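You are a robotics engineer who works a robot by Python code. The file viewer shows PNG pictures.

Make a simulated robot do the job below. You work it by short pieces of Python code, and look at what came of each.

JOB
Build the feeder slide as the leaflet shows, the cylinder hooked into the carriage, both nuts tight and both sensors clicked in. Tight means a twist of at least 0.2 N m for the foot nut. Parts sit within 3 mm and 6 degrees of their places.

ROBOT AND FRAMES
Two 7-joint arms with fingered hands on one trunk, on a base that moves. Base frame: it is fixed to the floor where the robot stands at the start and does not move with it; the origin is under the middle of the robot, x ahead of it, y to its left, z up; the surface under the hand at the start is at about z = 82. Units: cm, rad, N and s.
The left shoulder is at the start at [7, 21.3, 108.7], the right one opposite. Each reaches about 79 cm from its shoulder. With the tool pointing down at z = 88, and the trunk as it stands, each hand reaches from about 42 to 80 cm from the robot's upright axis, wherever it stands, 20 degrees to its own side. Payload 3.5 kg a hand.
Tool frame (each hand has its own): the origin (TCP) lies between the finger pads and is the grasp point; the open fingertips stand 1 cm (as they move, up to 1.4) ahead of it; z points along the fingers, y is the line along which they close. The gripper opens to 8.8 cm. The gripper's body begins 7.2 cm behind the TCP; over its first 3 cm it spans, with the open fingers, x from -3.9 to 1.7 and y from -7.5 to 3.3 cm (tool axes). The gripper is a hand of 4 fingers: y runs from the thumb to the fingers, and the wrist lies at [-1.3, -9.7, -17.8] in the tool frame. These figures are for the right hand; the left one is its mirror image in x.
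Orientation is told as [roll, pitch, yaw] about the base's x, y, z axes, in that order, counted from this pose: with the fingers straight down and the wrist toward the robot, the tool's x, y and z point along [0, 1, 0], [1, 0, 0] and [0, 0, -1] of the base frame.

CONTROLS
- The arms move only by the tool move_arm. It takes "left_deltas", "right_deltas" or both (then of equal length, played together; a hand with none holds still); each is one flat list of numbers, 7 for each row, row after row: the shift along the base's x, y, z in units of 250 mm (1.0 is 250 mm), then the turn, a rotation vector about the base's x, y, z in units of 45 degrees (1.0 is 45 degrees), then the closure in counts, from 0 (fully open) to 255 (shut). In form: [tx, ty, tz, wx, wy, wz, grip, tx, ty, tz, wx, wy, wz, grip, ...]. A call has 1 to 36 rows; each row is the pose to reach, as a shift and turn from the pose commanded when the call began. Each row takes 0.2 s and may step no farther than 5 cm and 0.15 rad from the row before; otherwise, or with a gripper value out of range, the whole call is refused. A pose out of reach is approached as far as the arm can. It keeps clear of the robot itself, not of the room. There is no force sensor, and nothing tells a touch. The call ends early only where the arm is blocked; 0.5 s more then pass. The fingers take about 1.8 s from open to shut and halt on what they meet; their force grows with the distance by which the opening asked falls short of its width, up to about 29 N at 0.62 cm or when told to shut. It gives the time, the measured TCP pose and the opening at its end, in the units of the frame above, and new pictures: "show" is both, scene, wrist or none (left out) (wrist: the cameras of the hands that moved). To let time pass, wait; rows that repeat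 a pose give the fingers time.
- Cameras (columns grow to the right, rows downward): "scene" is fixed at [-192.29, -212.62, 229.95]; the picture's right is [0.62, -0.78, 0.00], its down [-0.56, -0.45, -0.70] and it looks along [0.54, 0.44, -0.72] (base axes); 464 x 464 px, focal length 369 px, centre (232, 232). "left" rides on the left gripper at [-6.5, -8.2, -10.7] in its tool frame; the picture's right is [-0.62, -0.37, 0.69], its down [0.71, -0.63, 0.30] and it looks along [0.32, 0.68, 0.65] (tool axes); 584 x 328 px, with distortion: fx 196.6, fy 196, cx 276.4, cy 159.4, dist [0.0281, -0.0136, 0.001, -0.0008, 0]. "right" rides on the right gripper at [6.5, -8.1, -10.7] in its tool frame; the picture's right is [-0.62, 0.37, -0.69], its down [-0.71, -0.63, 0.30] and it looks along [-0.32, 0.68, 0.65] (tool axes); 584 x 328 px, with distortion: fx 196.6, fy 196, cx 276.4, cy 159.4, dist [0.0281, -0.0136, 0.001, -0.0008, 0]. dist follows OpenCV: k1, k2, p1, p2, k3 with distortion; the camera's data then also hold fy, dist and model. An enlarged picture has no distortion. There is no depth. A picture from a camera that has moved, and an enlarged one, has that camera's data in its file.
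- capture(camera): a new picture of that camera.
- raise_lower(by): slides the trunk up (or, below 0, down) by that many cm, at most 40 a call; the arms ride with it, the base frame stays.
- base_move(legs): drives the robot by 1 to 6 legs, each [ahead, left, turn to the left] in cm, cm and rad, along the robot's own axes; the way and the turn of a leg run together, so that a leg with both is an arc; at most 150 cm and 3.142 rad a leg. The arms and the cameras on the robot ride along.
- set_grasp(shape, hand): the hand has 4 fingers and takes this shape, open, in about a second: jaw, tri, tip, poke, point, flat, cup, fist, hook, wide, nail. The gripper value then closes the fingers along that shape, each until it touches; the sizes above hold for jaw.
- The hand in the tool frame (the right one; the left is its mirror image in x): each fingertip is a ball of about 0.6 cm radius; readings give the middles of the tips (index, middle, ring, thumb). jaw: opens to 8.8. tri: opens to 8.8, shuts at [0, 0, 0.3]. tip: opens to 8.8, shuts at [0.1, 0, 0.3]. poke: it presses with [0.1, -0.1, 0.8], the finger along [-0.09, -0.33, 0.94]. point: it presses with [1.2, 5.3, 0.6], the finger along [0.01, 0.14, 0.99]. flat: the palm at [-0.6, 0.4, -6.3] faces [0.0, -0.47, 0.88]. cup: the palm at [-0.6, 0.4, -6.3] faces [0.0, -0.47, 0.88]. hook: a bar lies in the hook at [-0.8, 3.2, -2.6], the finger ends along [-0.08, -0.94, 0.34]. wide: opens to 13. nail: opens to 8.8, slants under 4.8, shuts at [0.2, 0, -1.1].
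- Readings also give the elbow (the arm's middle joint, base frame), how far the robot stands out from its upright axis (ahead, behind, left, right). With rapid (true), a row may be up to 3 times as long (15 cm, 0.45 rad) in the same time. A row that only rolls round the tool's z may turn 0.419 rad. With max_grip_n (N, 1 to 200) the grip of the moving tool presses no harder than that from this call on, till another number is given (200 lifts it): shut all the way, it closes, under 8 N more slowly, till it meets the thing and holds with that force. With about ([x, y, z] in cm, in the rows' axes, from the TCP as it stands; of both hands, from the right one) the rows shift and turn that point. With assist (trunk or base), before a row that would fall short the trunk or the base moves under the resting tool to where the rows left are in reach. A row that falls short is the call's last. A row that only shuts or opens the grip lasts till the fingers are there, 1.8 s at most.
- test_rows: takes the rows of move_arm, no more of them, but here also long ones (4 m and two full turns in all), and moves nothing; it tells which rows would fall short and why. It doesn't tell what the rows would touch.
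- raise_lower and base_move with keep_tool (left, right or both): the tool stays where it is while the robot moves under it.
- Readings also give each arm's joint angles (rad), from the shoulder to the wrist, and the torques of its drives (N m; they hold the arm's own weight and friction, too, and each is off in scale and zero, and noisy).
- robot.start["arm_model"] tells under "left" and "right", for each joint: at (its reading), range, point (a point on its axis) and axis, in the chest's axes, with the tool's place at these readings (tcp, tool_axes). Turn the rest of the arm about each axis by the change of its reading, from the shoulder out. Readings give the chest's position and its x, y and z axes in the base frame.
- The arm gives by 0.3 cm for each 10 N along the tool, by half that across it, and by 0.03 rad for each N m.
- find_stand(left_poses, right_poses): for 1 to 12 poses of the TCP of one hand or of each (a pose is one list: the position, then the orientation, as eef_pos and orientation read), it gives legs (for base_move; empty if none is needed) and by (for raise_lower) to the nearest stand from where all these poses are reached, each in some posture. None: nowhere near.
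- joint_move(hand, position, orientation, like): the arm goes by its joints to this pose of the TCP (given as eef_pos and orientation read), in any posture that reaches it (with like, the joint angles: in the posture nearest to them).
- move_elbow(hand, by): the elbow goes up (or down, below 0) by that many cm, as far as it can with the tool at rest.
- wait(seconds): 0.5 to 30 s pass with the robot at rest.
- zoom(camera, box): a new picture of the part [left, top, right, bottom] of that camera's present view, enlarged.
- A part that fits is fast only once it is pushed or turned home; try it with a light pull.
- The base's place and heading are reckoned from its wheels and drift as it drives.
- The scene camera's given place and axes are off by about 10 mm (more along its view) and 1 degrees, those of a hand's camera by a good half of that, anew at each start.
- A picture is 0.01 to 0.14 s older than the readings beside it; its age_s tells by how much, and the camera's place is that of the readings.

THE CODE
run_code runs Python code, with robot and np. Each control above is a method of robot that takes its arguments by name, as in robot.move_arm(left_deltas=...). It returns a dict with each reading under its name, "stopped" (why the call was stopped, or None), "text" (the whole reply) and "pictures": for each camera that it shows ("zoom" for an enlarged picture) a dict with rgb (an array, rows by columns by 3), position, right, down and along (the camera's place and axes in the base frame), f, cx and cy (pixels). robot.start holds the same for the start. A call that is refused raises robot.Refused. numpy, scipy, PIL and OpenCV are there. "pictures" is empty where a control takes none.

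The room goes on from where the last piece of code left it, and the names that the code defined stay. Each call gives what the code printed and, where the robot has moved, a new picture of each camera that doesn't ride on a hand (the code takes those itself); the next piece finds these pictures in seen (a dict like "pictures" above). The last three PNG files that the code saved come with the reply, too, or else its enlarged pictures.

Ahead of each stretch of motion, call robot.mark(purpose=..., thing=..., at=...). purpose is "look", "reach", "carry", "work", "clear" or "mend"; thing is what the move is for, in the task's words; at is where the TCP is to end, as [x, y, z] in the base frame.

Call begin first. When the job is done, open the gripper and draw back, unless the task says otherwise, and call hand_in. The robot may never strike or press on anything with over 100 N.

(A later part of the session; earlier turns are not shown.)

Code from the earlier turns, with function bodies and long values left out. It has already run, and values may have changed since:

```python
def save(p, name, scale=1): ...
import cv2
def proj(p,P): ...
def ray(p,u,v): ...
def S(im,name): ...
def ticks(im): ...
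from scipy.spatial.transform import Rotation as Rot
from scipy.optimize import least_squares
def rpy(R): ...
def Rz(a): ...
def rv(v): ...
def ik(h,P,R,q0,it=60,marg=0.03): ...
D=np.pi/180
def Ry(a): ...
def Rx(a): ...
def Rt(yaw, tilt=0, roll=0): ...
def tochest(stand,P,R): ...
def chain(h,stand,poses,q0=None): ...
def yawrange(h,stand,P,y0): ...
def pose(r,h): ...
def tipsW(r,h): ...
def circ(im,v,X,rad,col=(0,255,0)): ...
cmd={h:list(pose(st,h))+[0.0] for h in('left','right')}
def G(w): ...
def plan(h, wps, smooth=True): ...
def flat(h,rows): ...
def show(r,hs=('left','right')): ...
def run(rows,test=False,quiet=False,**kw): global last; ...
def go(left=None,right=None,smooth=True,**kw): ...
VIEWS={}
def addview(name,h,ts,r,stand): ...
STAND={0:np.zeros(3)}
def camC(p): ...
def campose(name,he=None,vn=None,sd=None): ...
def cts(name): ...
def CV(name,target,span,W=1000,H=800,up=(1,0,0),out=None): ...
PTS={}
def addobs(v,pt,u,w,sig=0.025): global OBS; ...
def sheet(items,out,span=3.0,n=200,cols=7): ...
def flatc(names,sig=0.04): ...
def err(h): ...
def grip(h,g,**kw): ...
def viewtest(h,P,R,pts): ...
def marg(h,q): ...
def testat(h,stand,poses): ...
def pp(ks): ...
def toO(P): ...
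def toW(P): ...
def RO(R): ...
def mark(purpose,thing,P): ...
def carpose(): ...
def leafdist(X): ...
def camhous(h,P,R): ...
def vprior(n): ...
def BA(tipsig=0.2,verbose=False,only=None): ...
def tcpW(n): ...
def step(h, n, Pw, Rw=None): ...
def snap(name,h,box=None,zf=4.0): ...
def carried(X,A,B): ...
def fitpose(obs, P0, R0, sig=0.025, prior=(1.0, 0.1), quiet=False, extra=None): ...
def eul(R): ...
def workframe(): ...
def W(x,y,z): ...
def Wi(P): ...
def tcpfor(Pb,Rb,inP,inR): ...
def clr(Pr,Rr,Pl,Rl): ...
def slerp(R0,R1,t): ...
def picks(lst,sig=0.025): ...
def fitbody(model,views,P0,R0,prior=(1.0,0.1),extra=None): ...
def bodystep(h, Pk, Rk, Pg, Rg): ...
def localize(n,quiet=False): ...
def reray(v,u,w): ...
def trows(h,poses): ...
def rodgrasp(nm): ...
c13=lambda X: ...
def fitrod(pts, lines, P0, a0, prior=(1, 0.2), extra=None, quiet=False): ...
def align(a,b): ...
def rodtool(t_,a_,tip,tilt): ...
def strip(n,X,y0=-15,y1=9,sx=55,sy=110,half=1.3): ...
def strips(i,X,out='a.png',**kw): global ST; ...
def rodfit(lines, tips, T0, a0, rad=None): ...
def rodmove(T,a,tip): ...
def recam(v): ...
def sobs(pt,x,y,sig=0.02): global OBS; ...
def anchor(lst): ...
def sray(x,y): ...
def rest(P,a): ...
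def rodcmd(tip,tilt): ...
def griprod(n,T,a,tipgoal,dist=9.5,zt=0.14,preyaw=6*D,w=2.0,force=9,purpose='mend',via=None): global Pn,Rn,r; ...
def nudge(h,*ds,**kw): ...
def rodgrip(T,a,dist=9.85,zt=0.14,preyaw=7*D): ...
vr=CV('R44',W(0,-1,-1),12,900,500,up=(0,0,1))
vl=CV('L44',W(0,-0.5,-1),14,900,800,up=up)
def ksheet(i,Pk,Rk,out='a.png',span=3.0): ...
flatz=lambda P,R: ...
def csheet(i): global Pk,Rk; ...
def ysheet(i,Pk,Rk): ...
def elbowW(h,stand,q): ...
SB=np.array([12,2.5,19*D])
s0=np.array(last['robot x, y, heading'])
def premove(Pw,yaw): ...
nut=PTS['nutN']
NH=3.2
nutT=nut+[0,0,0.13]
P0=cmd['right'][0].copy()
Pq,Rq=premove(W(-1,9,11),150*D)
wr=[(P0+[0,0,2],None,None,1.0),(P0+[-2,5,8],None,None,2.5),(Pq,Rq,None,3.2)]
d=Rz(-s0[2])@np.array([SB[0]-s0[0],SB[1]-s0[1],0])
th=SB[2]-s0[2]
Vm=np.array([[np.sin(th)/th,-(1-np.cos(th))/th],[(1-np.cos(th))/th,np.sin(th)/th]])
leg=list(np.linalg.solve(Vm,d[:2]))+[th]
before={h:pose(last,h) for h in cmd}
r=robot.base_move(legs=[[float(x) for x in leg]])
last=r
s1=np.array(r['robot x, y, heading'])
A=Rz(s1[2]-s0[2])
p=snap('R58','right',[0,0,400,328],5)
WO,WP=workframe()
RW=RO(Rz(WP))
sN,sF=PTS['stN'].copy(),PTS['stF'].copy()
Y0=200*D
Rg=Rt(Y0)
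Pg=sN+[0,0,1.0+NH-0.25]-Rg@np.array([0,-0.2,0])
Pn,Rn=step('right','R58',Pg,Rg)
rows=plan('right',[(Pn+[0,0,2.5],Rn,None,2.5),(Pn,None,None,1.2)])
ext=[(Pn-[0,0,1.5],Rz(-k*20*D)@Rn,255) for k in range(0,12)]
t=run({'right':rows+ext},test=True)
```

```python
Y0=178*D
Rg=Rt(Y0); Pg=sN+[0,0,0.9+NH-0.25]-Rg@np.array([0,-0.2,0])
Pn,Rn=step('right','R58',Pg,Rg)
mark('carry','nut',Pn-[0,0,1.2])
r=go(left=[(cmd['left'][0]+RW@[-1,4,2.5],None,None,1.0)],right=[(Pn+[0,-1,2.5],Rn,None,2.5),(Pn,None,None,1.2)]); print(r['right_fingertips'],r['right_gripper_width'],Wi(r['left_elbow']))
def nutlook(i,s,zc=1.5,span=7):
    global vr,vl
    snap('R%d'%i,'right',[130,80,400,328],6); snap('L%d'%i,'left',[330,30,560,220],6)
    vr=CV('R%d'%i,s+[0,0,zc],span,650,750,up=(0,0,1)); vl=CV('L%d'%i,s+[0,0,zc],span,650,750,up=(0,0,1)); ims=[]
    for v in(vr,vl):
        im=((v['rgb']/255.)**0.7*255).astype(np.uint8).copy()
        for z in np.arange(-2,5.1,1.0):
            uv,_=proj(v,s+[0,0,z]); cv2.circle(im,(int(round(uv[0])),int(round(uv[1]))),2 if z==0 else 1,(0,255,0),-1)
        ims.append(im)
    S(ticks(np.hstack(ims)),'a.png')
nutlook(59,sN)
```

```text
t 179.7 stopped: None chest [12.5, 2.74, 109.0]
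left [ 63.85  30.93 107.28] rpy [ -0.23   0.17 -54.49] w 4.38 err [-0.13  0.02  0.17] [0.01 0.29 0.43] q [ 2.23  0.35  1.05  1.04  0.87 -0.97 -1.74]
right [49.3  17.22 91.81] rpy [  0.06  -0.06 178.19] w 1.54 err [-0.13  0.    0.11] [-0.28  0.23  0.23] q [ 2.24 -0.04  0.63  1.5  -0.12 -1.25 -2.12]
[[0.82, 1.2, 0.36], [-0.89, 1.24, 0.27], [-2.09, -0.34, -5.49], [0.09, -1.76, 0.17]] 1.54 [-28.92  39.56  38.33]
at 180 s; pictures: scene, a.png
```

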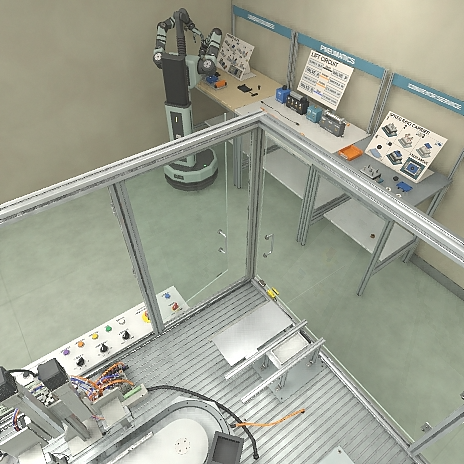

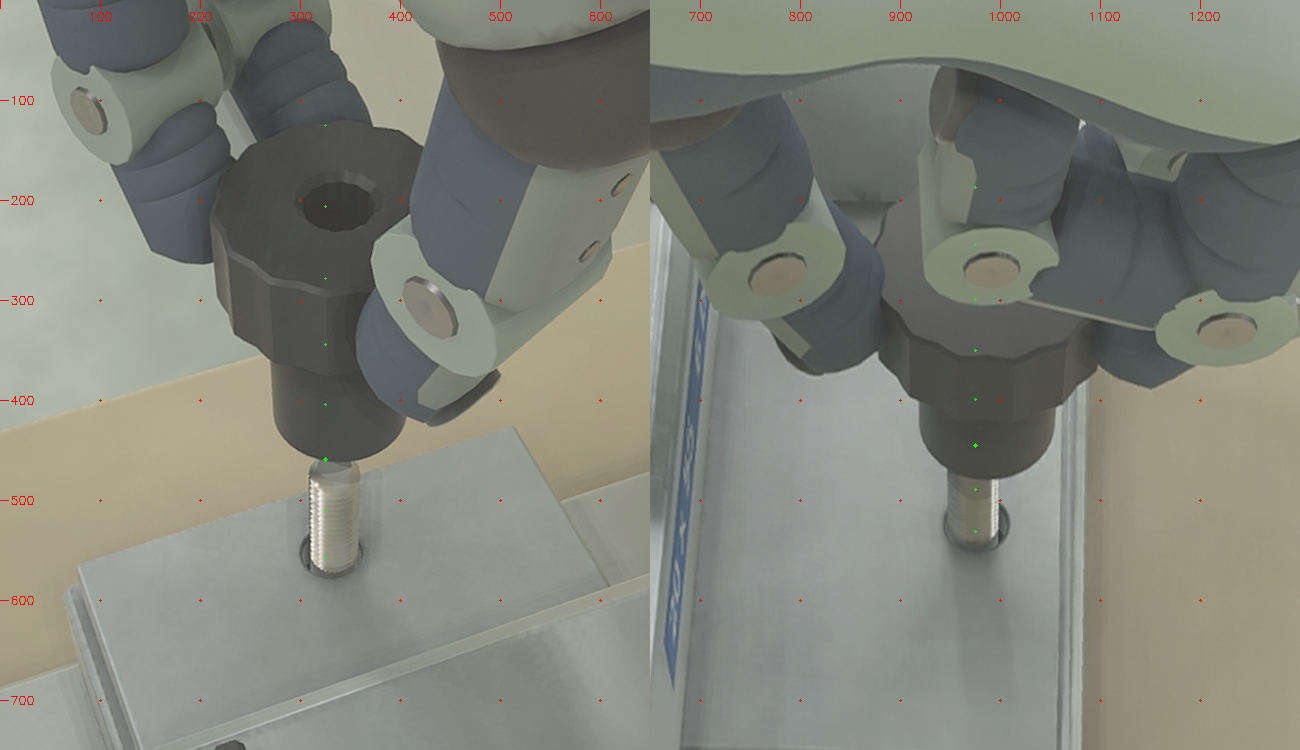

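```python
def shifted(v,u,w,X):
    d=ray(v,u,w); o=v['position']; return dict(v,position=o+(X-o)-d*((X-o)@d))
def nutfit(vr,vl,rt,rb,lt,lb,s):
    def res(x):
        B=x[:3]; a=rv([x[3],x[4],0])@[0,0,1]; out=[]
        for v,pt,hh in((vr,rt,NH),(vr,rb,0),(vl,lt,NH),(vl,lb,0)):
            if pt is None: continue
            uv,z=proj(v,B+a*hh); e=(uv-pt)*z/v['f']; out+=[e[0]/0.015,e[1]/(0.03 if v is vr else 0.06)]
        return np.array(out+[x[3]/0.2,x[4]/0.2])
    s_=least_squares(res,np.r_[s+[0,0,1],0,0]); x=s_.x; a=rv([x[3],x[4],0])@[0,0,1]; sd=np.sqrt(np.diag(np.linalg.inv(s_.jac.T@s_.jac)))
    print('cost',round(s_.cost,1),'bottom-stud',x[:3]-s,'tilt',x[3:]/D,'sd',sd[:3],sd[3:]/D); return x[:3],a
vr2=shifted(vr,334,467,sN); vl2=shifted(vl,323.5,524,sN+[0,0,-1.75])
B,a=nutfit(vr2,vl2,(337,199),(338.5,412),(338,264),(337.5,422),sN)
P,R=tcpW('R59'); P=P+vr2['position']-vr['position']; print('in tool: top',R.T@(B+a*NH-P),'axis',R.T@a)
```

```text
cost 2.0 bottom-stud [-0.12  0.15  0.8 ] tilt [ 0.47 -0.2 ] sd [0.01 0.02 0.03] [0.44 0.33]
in tool: top [-0.07 -0.13 -0.1 ] axis [ 0.01  0.   -1.  ]
at 180 s; pictures: none, as the robot has not moved
```

```python
Pn,Rn=bodystep('right',B,np.eye(3),sN+[0,0,-0.3],align(a,np.array([0,0,1.])))
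r=run({'right':[(Pn+[0,0,dz],Rn,255) for dz in(0.85,0.55,0.3,0.12,0)]}); print(r['right_fingertips'],r['right_gripper_width'],r['right_joint torques'])
nutlook(60,sN,zc=1.0)
```

```text
t 181.0 stopped: None chest [12.5, 2.75, 109.0]
right [49.44 17.11 90.64] rpy [  0.63  -0.29 178.08] w 1.54 err [-0.12  0.02  0.04] [-0.37  0.28  0.11] q [ 2.22 -0.05  0.61  1.5  -0.12 -1.25 -2.13]
[[0.81, 1.08, 0.43], [-0.66, 1.3, 0.3], [-2.09, -0.34, -5.49], [-0.02, -1.62, 0.14]] 1.54 [13.49, 2.22, 4.22, -3.99, -0.42, -0.27, 0.06]
at 181 s; pictures: scene, a.png
```

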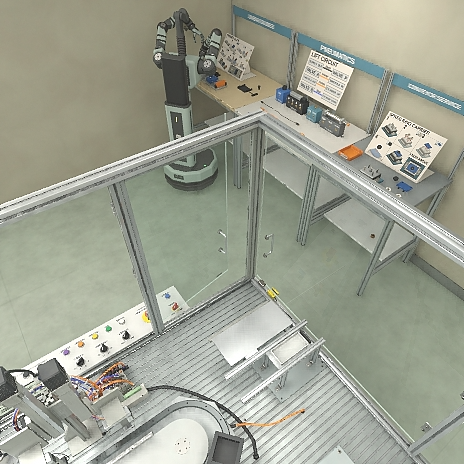

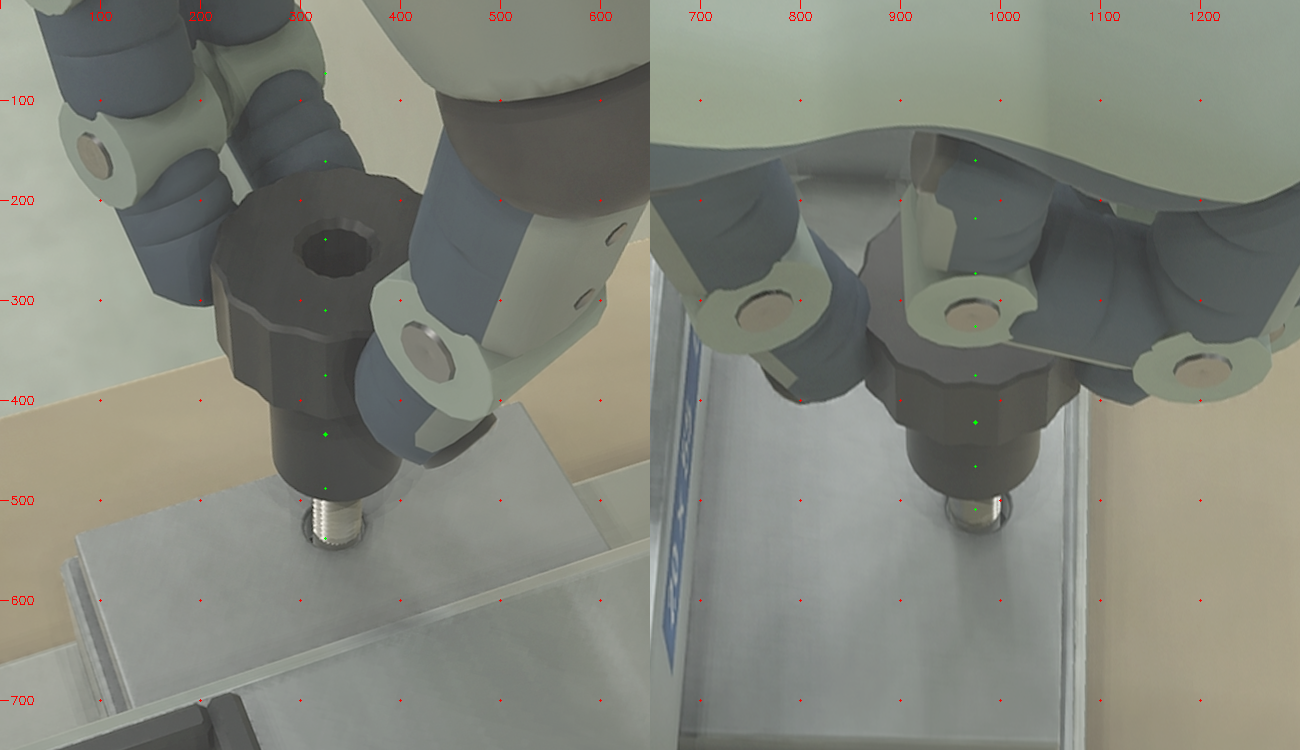

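```python
print(last['text'])
nutlook(61,sN)
print(Wi(sN),Wi(sF))
```

```text
time: 181.0
left_eef_pos: [63.87, 30.92, 107.28]
left_orientation: [-0.004, 0.003, -0.951]
left_gripper_width: 4.38
left_shape: jaw
left_fingertips: [[-0.5, 2.8, 0.34], [0.93, 2.86, 0.3], [2.41, 2.83, -0.01], [-0.02, -2.81, 0.2]]
left_joint angles: [2.229, 0.351, 1.054, 1.044, 0.873, -0.969, -1.744]
left_joint torques: [16.2, -0.41, 4.39, -3.32, -0.73, -0.07, 0.3]
left_elbow: [31.46, 39.8, 125.52]
right_eef_pos: [49.44, 17.11, 90.64]
right_orientation: [0.011, -0.005, 3.108]
right_gripper_width: 1.54
right_shape: tri
right_fingertips: [[0.81, 1.08, 0.43], [-0.66, 1.3, 0.3], [-2.09, -0.34, -5.49], [-0.02, -1.62, 0.14]]
right_joint angles: [2.218, -0.049, 0.611, 1.496, -0.12, -1.246, -2.135]
right_joint torques: [13.49, 2.22, 4.22, -3.99, -0.42, -0.27, 0.06]
right_elbow: [48.17, -4.31, 124.67]
right joints allow a turn about the tool's z of: [2.967, -0.524]
trunk travel left (down, up): [-65.1, 18.9]
robot x, y, heading: [12.06, 2.31, 0.331]
stands out: [62.9, 26.5, 36.9, 27.3]
chest position: [12.5, 2.75, 109.0]
chest axes: [[0.9458, 0.3248, -0.0039], [-0.3248, 0.9458, -0.0007], [0.0035, 0.0019, 1.0]]
[-4.82 22.73  1.33] [ 4.76 22.72  1.32]
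at 181 s; pictures: a.png
```

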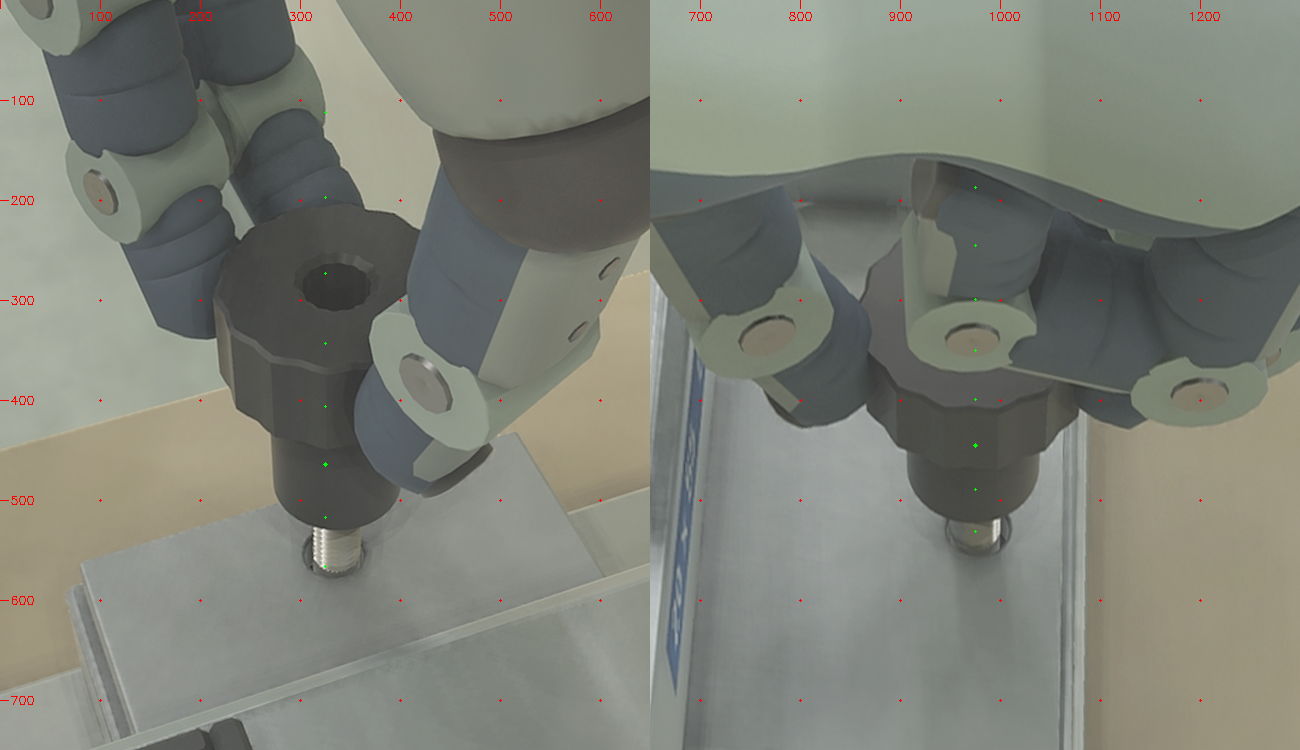

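```python
mark('carry','first knurled nut',cmd['right'][0]+[0,0,-0.4])
r=nudge('right',(0,0,-0.2),(0,0,-0.2))
print(np.array(r['right_eef_pos'])-cmd['right'][0], r['right_joint torques'])
nutlook(62,sN)
```

```text
t 181.7 stopped: None chest [12.5, 2.75, 109.0]
right [49.49 17.11 90.32] rpy [  0.63  -0.23 178.08] w 1.54 err [-0.07  0.02  0.12] [-0.37  0.22  0.11] q [ 2.21 -0.05  0.61  1.49 -0.12 -1.24 -2.14]
[[0.81, 1.08, 0.43], [-0.66, 1.3, 0.3], [-2.09, -0.34, -5.49], [-0.02, -1.62, 0.14]] 1.54
[-0.07  0.02  0.12] [13.45, 2.9, 4.05, -3.82, -0.42, -0.17, 0.02]
at 182 s; pictures: scene, a.png
```

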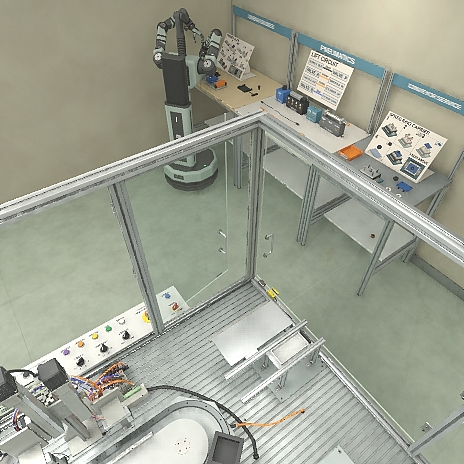

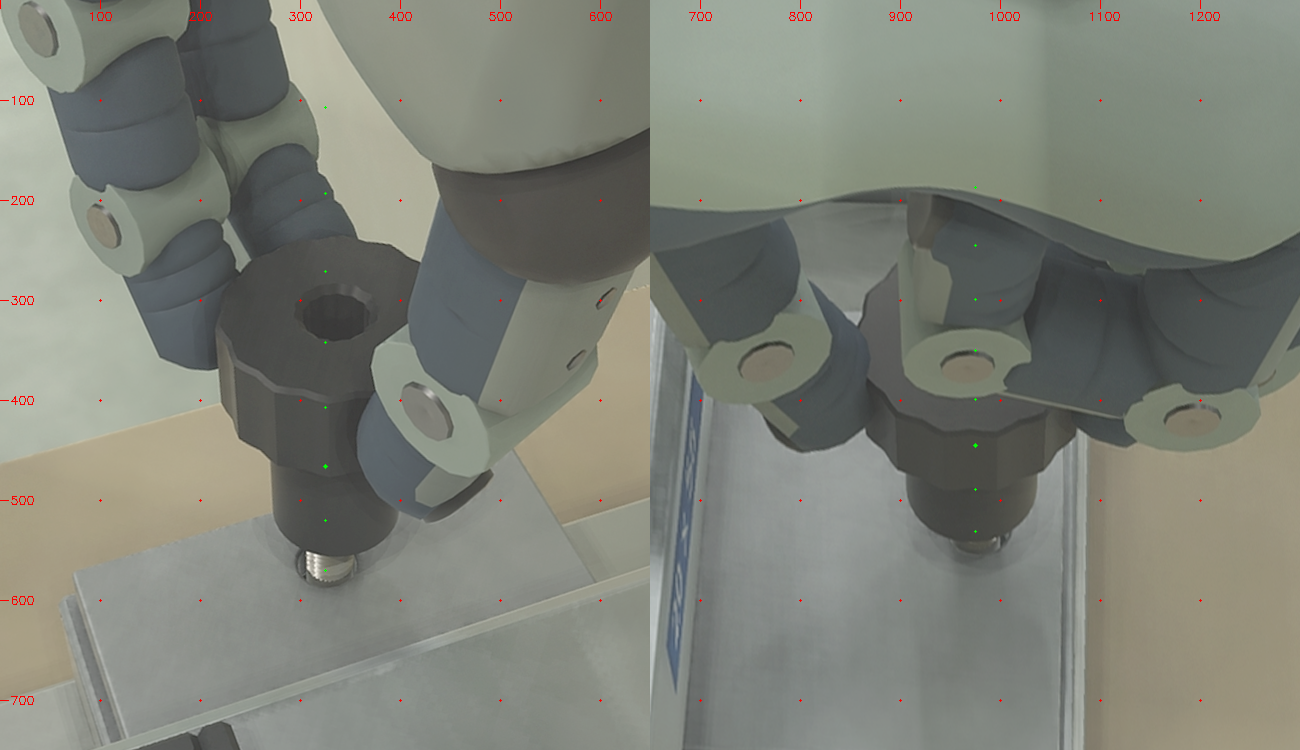

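```python
mark('carry','first knurled nut',cmd['right'][0]+[0,0,-0.4])
r=nudge('right',(0,0,-0.2),(0,0,-0.2))
print(np.array(r['right_eef_pos'])-cmd['right'][0], r['right_joint torques'])
nutlook(63,sN)
```

```text
t 182.4 stopped: None chest [12.5, 2.75, 109.0]
right [49.38 17.16 89.91] rpy [  0.63  -0.23 178.08] w 1.54 err [-0.18  0.07  0.11] [-0.37  0.22  0.11] q [ 2.2  -0.06  0.6   1.49 -0.12 -1.23 -2.14]
[[0.81, 1.08, 0.43], [-0.66, 1.3, 0.3], [-2.09, -0.34, -5.49], [-0.02, -1.62, 0.14]] 1.54
[-0.18  0.07  0.11] [13.36, 2.25, 4.14, -3.45, -0.45, -0.2, 0.04]
at 182 s; pictures: scene, a.png
```

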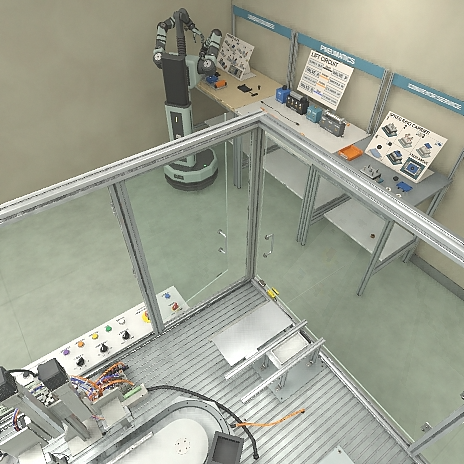

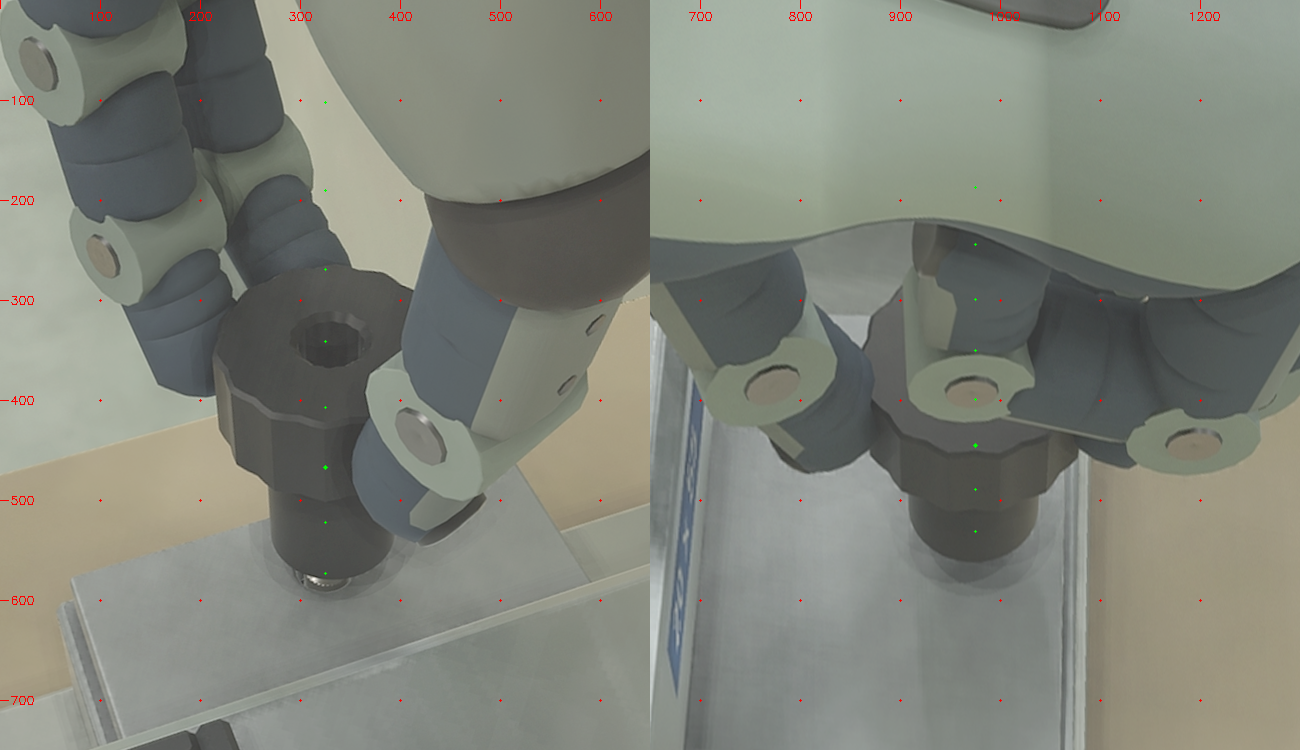

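```python
mark('carry','first knurled nut',cmd['right'][0]+[0,0,-0.3])
r=nudge('right',(0,0,-0.15),(0,0,-0.15))
print(np.array(r['right_eef_pos'])-cmd['right'][0], r['right_joint torques'])
nutlook(64,sN)
```

```text
t 183.1 stopped: None chest [12.52, 2.74, 109.0]
right [49.43 17.12 89.68] rpy [  0.63  -0.29 178.08] w 1.55 err [-0.13  0.03  0.18] [-0.37  0.28  0.11] q [ 2.2  -0.06  0.6   1.49 -0.12 -1.23 -2.14]
[[0.81, 1.08, 0.43], [-0.66, 1.3, 0.3], [-2.09, -0.34, -5.49], [0.11, -1.71, 0.21]] 1.55
[-0.13  0.03  0.18] [13.72, 2.29, 4.34, -3.2, -0.5, -0.13, 0.06]
at 183 s; pictures: scene, a.png
```

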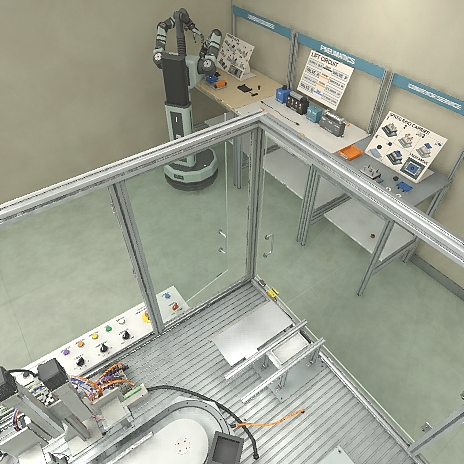

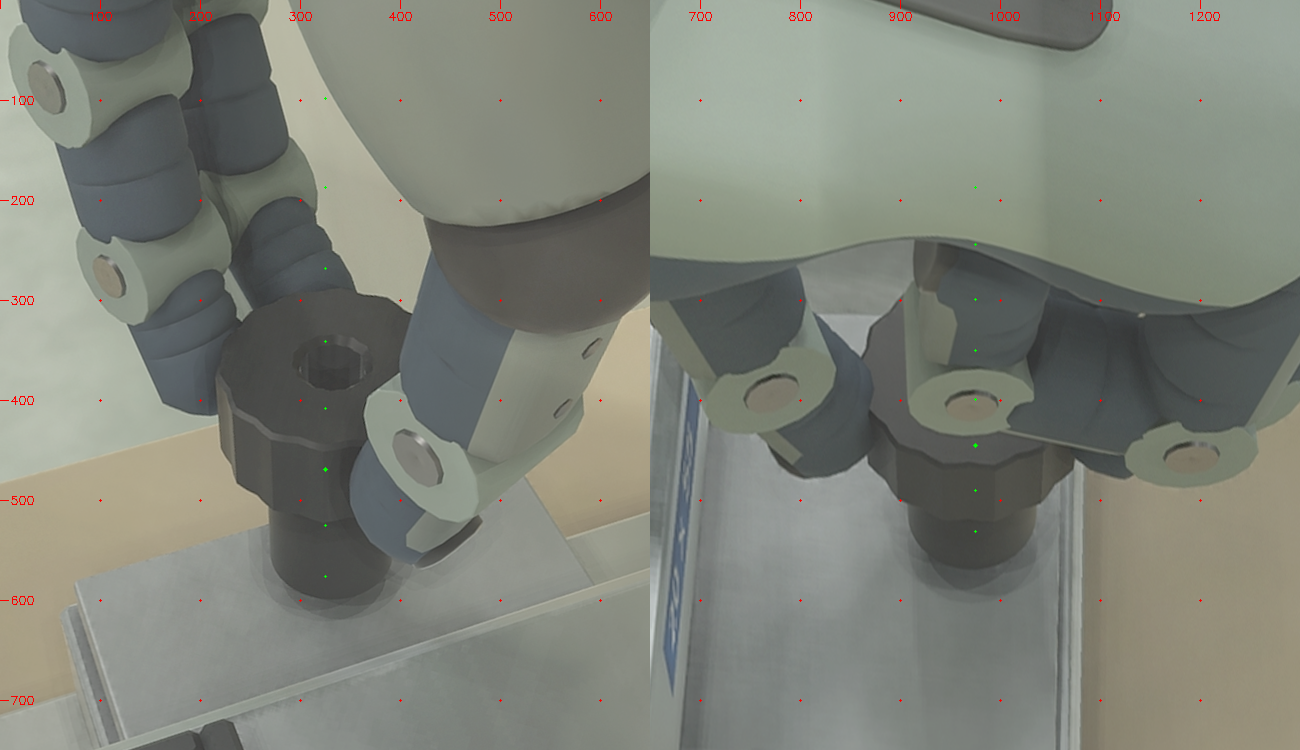

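```python
def nutbot(v,s):
    # rows at which the lower rim of the shank would show, for heights over the foot
    out={}
    for h in(0,0.1,0.2,0.3,0.4,0.5,0.6):
        c=s+[0,0,-1.76+h]; a=np.linspace(0,2*np.pi,90); pts=[proj(v,c+0.7*np.array([np.cos(t),np.sin(t),0]))[0] for t in a]
        out[h]=round(float(np.max(np.array(pts)[:,1])),1)
    return out
print(nutbot(vl,sN)); print(nutbot(vr,sN))
def turnrows(h,ang,dz,ctool,rs=0.14,ease=True):
    P,R,g=cmd[h]; c=P+R@np.array(ctool,float); n=int(np.ceil(abs(ang)/rs))
    fr=np.arange(1,n+1)/n
    if ease:
        w=np.ones(n+2); w[0]=0.4; w[1]=0.75; w[-1]=0.4; w[-2]=0.75; fr=np.cumsum(w)/w.sum()
        if abs(ang)*np.max(np.diff(fr))>rs*1.05:
            w=np.ones(n+3); w[0]=0.4; w[1]=0.75; w[-1]=0.4; w[-2]=0.75; fr=np.cumsum(w)/w.sum()
    rows=[]
    for f in fr:
        Rk=rv([0,0,ang*f]); rows.append((c+Rk@(P-c)+[0,0,dz*f],Rk@R,g))
    return rows
rows=turnrows('right',-95*D,-0.08,(-0.07,-0.13,0))
run({'right':rows},test=True)
mark('work','first knurled nut',rows[-1][0])
r=run({'right':rows}); print(r['right_fingertips'],r['right_joint torques'])
nutlook(65,sN)
```

```text
{0: 574.6, 0.1: 570.6, 0.2: 566.5, 0.3: 562.4, 0.4: 558.2, 0.5: 554.1, 0.6: 549.9}
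{0: 610.4, 0.1: 605.3, 0.2: 600.2, 0.3: 595.1, 0.4: 590.0, 0.5: 584.7, 0.6: 579.5}
14 rows; every row is in reach
right fingertips at the last pose, as now bent (base frame): [[48.9, 18.4, 89.1], [50.4, 18.4, 89.2], [51.6, 16.5, 95.0], [49.2, 15.5, 89.3]]
t 186.1 stopped: None chest [12.49, 2.78, 108.77]
right [49.55 17.31 89.65] rpy [ 0.4  -0.46 83.02] w 1.54 err [-0.08  0.02  0.23] [0.45 0.09 0.06] q [ 2.32  0.32  0.81  2.16  0.26  0.04 -0.9 ]
[[0.78, 1.22, 0.47], [-0.66, 1.3, 0.3], [-2.09, -0.34, -5.49], [0.08, -1.72, 0.29]] [10.74, 0.13, 5.26, -2.03, -0.31, 0.14, 0.05]
at 186 s; pictures: scene, a.png
```

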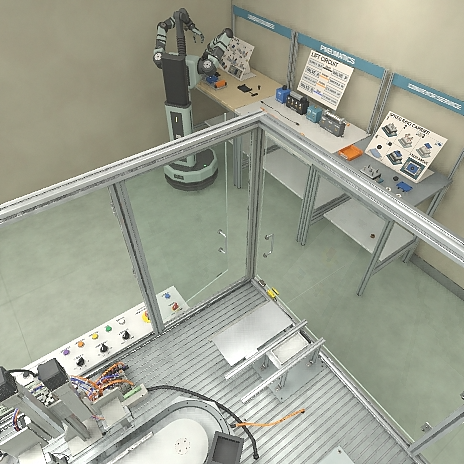

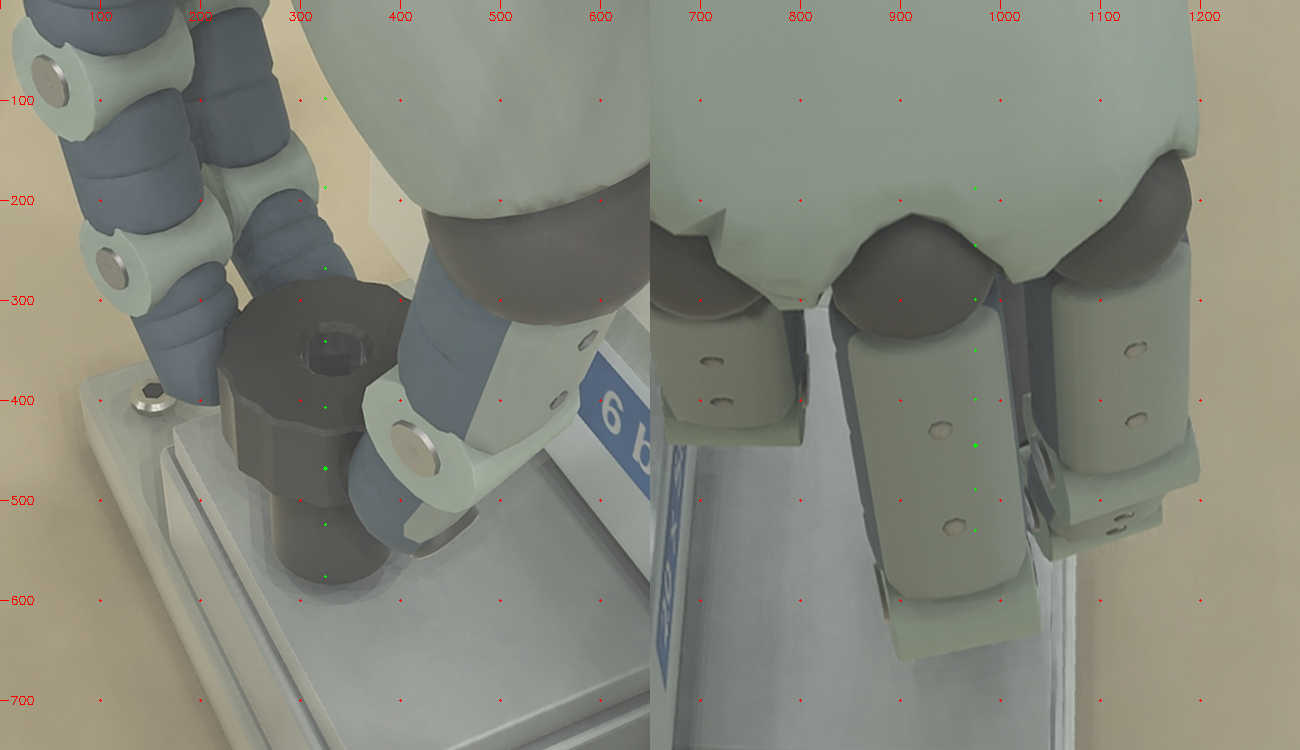

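```python
rows=turnrows('right',-100*D,-0.04,(-0.07,-0.13,0))
run({'right':rows},test=True)
mark('work','first knurled nut',rows[-1][0])
r=run({'right':rows}); print(r['right_fingertips'],r['right_joint torques'],r['right_elbow'],r["right joints allow a turn about the tool's z of"])
nutlook(66,sN)
print(nutbot(vl,sN)); print(nutbot(vr,sN))
```

```text
15 rows; every row is in reach
right fingertips at the last pose, as now bent (base frame): [[51.1, 17.5, 89.1], [50.8, 16.0, 89.2], [48.7, 15.2, 95.0], [48.1, 17.7, 89.2]]
t 189.8 stopped: None chest [12.38, 2.74, 108.65]
right [49.63 17.28 89.52] rpy [  0.34  -0.17 -16.9 ] w 1.52 err [-0.2   0.09  0.14] [ 0.04 -0.17  0.13] q [ 2.27 -0.29  1.18  1.89  1.42 -0.19  1.08]
[[0.78, 1.22, 0.47], [-0.63, 1.39, 0.37], [-2.09, -0.34, -5.49], [0.08, -1.72, 0.29]] [9.41, 4.49, 4.76, -3.1, 0.41, 0.53, 0.17] [42.66, 2.24, 125.51] [0.0, -4.014]
{0: 573.4, 0.1: 569.3, 0.2: 565.3, 0.3: 561.2, 0.4: 557.2, 0.5: 553.0, 0.6: 548.9}
{0: 611.3, 0.1: 606.2, 0.2: 601.1, 0.3: 596.0, 0.4: 590.8, 0.5: 585.5, 0.6: 580.2}
at 190 s; pictures: scene, a.png
```

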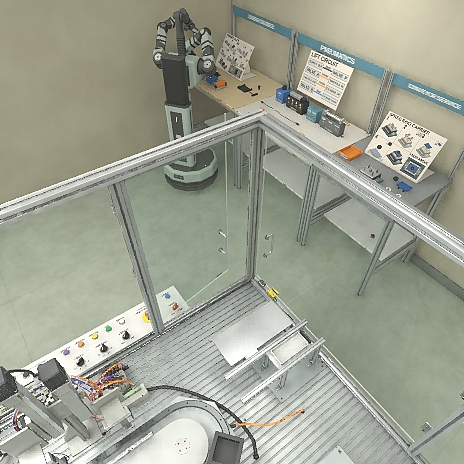

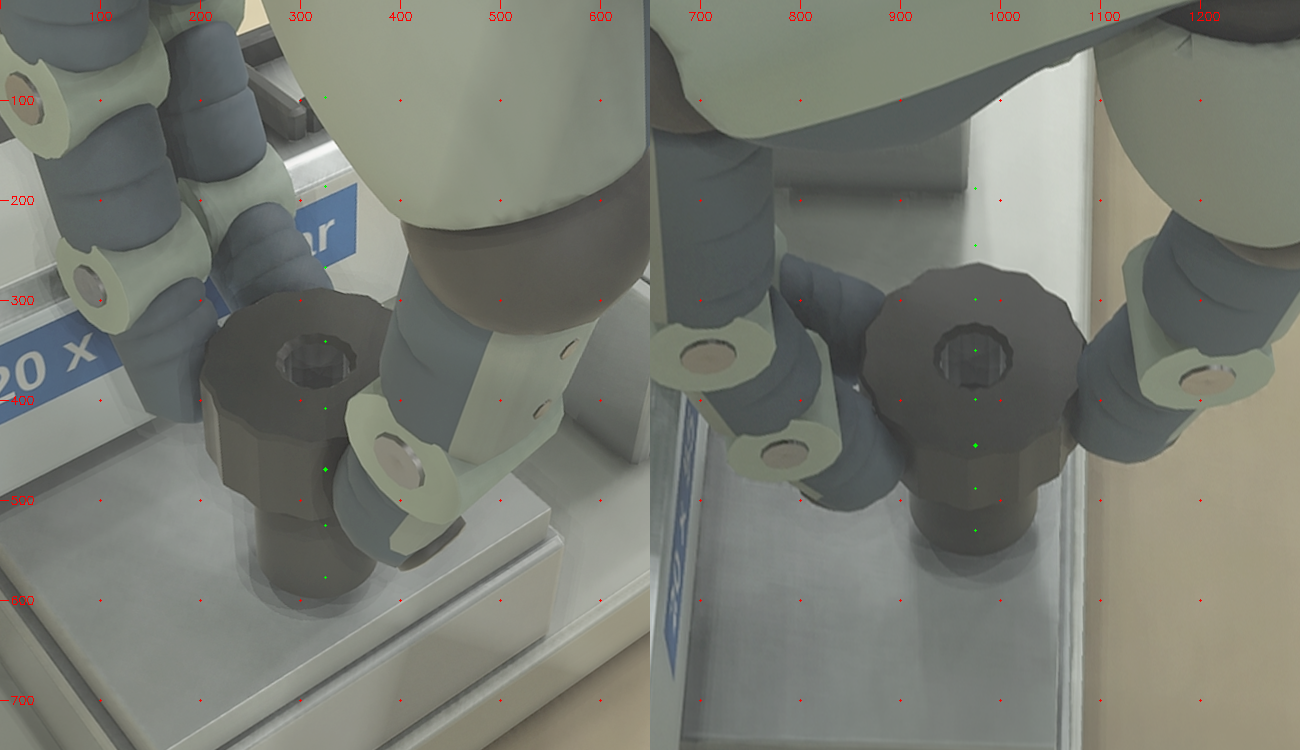

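```python
def lview(n,s,span=9): 
    v=CV(n,s+[0,0,-0.5],span,650,750,up=(0,0,1)); return v
ims=[]
for n in('L61','L64','L66'):
    v=lview(n,sN); im=((v['rgb']/255.)**0.6*255).astype(np.uint8); ims.append(im[:,:520].copy())
S(ticks(np.hstack(ims)),'a.png')
print(VIEWS['L64']['cmd'][0],campose('L64')[0],campose('L66')[0])
```

```text
[ 63.98  30.91 107.11] [ 54.01  33.6  116.94] [ 53.98  33.46 117.05]
at 190 s; pictures: a.png
```

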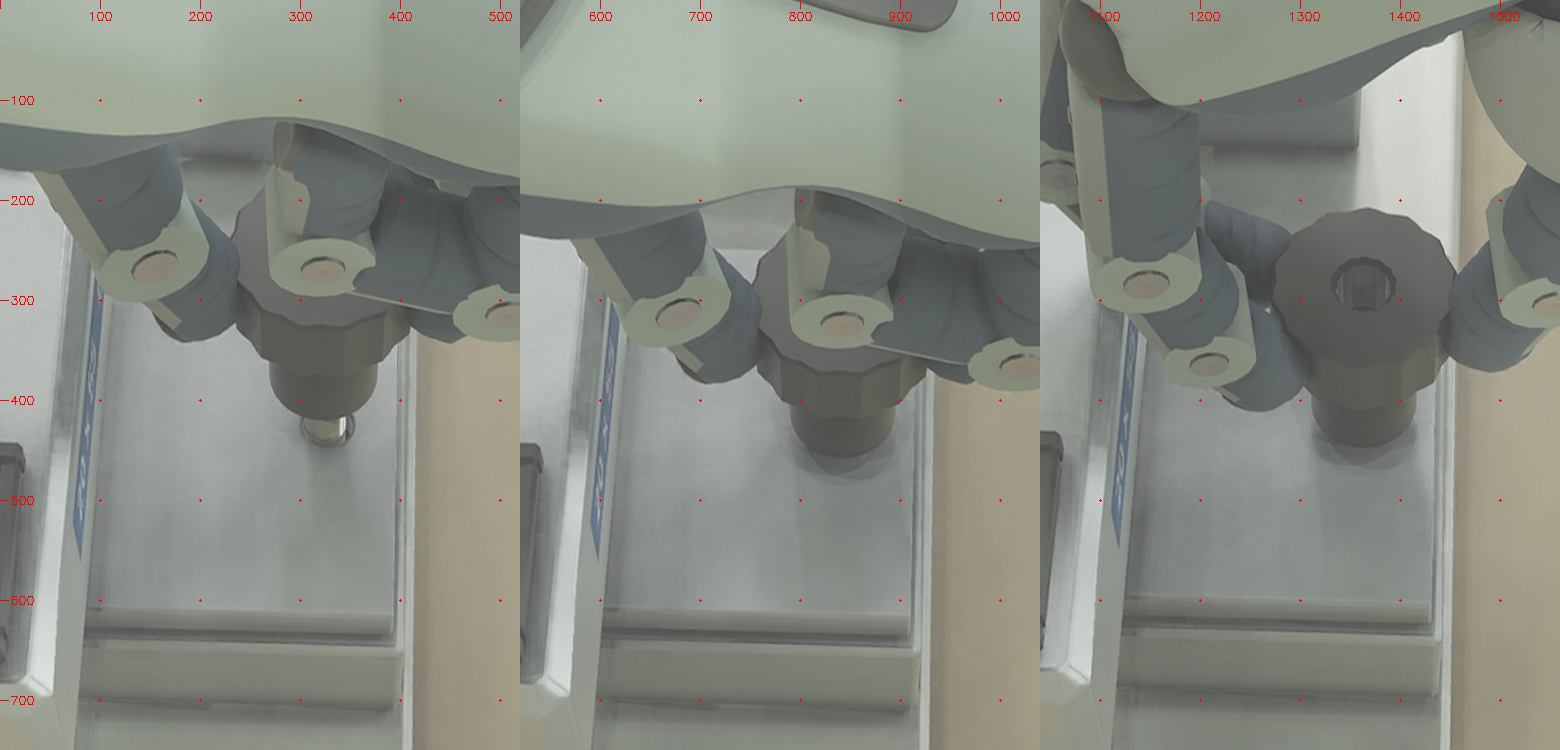

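```python
CT=np.array([-0.07,-0.13,0.])
def yawof(R): return np.arctan2(R[1,1],R[0,1])
def backrows(h,ang,gopen,lift=1.4,dz=0.0,dxy=(0,0)):
    P,R,g=cmd[h]; c=P+R@CT
    R1=rv([0,0,ang])@R; P1=c-R1@CT+[dxy[0],dxy[1],dz]; Pm=(P+P1)/2+[0,0,lift]
    rows=[(P,R,gopen)]; a=0.03
    rows.append((P+(Pm-P)*0.55,rv([0,0,a])@R,gopen)); a+=0.14
    rows.append((Pm,rv([0,0,a])@R,gopen))
    mid=ang-2*0.17; n=int(np.ceil(mid/0.40+0.6)); w=np.ones(n); w[0]=w[-1]=0.7; w*=mid/w.sum()
    for k in w: a+=k; rows.append((Pm,rv([0,0,a])@R,gopen))
    a+=0.14; rows.append((Pm+(P1-Pm)*0.2,rv([0,0,a])@R,gopen))
    a+=0.03; rows.append((Pm+(P1-Pm)*0.65,rv([0,0,a])@R,gopen)); rows.append((P1,R1,gopen))
    return rows
print(yawof(cmd['right'][1])/D, G(2.7))
rows=backrows('right',245*D,G(2.7))
run({'right':rows},test=True)
```

```text
-17.036385471545813 176.76136363636363
17 rows; right hand would fall short: row 12, 13, 14, 15, 16, 17 (row 12: the arm would meet the robot's body; short by 0.0 cm and 2.723 rad; another posture of the arm reaches the last pose; with assist the robot looks for a place from which the rows are in reach)
right fingertips at the last pose, as now bent (base frame): [[49.3, 15.5, 89.1], [48.1, 16.4, 89.2], [48.2, 18.7, 95.0], [50.8, 18.1, 89.2]]
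at 190 s; pictures: scene
```

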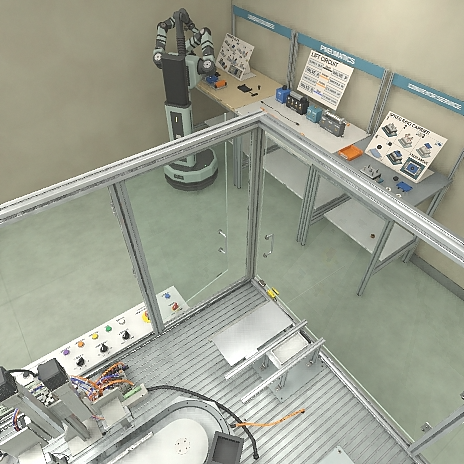

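```python
def flat(h,rows):
    P,R,g=cmd[h]; o=[]; prev=np.zeros(3)
    for p,r,gg in rows:
        v=Rot.from_matrix(r@R.T).as_rotvec(); n=np.linalg.norm(v)
        if n>1e-6:
            v2=v*(1-2*np.pi/n)
            if np.linalg.norm(v2-prev)<np.linalg.norm(v-prev): v=v2
        prev=v
        o+=list((p-P)/25)+list(v/(np.pi/4))+[float(round(gg))]
    return [float(x) for x in o]
for a in(245,225):
    rows=backrows('right',a*D,G(2.7))
    run({'right':rows},test=True)
```

```text
17 rows; right hand would fall short: row 14 (row 14: the arm would meet the robot's body; short by 0.0 cm and 0.052 rad; another posture of the arm reaches the last pose; with assist the robot looks for a place from which the rows are in reach)
right fingertips at the last pose, as now bent (base frame): [[49.3, 15.5, 89.1], [48.1, 16.4, 89.2], [48.2, 18.7, 95.0], [50.8, 18.1, 89.2]]
16 rows; every row is in reach
right fingertips at the last pose, as now bent (base frame): [[48.8, 15.7, 89.1], [47.9, 16.9, 89.2], [48.9, 19.0, 95.0], [51.0, 17.7, 89.2]]
at 190 s; pictures: scene
```

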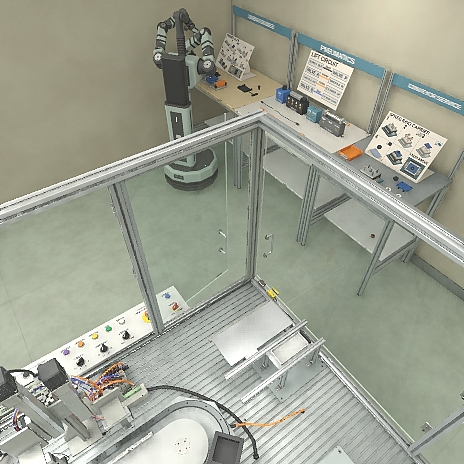

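```python
rows=backrows('right',210*D,G(2.7))
mark('reach','first knurled nut',rows[-1][0])
r=run({'right':rows}); print(r['right_fingertips'],r['right_joint torques'],r['right_elbow'])
nutlook(67,sN)
```

```text
t 194.7 stopped: None chest [12.43, 2.76, 108.68]
right [49.41 17.03 89.45] rpy [   0.4    -0.17 -167.02] w 2.54 err [-0.17 -0.03  0.07] [-0.18  0.11  0.02] q [ 2.21 -0.17  0.51  1.42 -0.25 -1.35 -2.27]
[[0.68, 2.03, 0.44], [-0.69, 1.89, 0.39], [-2.1, -0.64, -4.66], [0.03, -2.11, 0.32]] [13.06, 3.44, 3.18, -4.08, -0.38, -0.28, 0.0] [46.85, -1.24, 123.81]
at 195 s; pictures: scene, a.png
```

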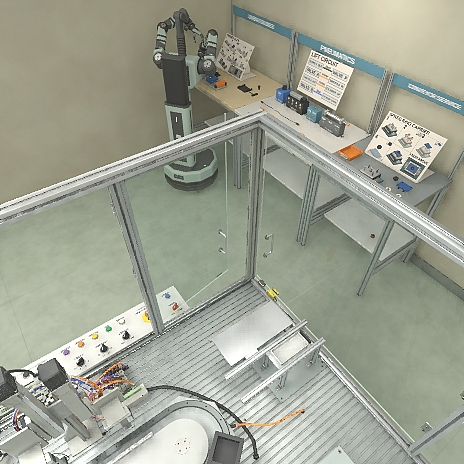

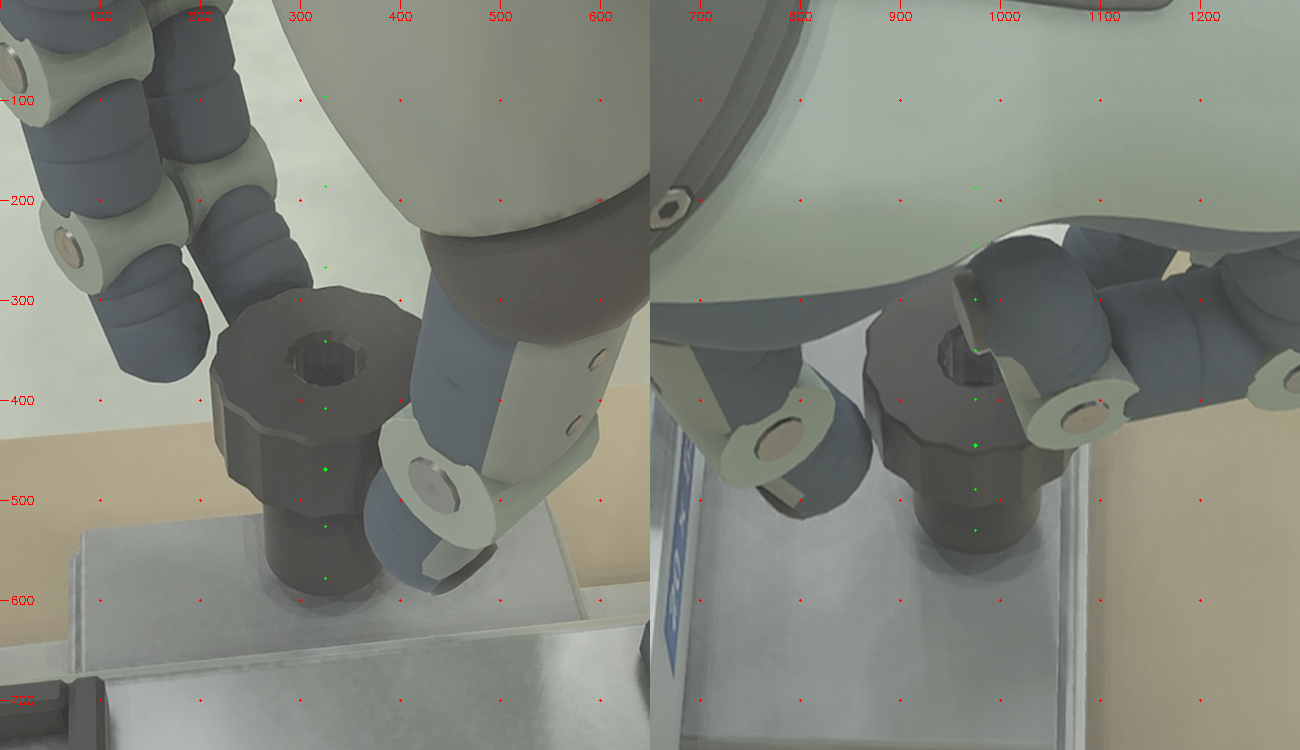

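```python
def stroke(ang=210,dz=-0.058,f=12,quiet=False):
    P,R,g=cmd['right']; cmd['right'][2]=255
    rows=turnrows('right',-ang*D,dz,CT); cmd['right'][2]=g
    mark('work',NUT,rows[-1][0])
    r=run({'right':[(P,R,255)]+rows},max_grip_n=f,quiet=quiet); print(r['right_fingertips'],r['right_joint torques']); return r
NUT='first knurled nut'
r=stroke()
nutlook(68,sN)
def lcmp(ns,s):
    ims=[]
    for n in ns:
        v=lview(n,s); im=((v['rgb']/255.)**0.6*255).astype(np.uint8); ims.append(im[150:,130:520].copy())
    S(ticks(np.hstack(ims)),'b.png')
lcmp(['L66','L68'],sN)
```

```text
t 202.2 stopped: None chest [12.28, 2.87, 108.78]
right [49.67 17.11 89.42] rpy [  0.63  -0.17 -17.13] w 1.47 err [-0.16 -0.08  0.1 ] [ 0.32 -0.25 -0.09] q [ 2.27 -0.29  1.17  1.9   1.41 -0.19  1.09]
[[0.79, 1.17, 0.36], [-0.8, 1.49, 0.39], [-2.14, -0.35, -5.5], [0.01, -1.64, 0.28]] [8.82, 4.73, 3.44, -1.79, 1.2, -0.39, -0.01]
at 202 s; pictures: scene, a.png, b.png
```

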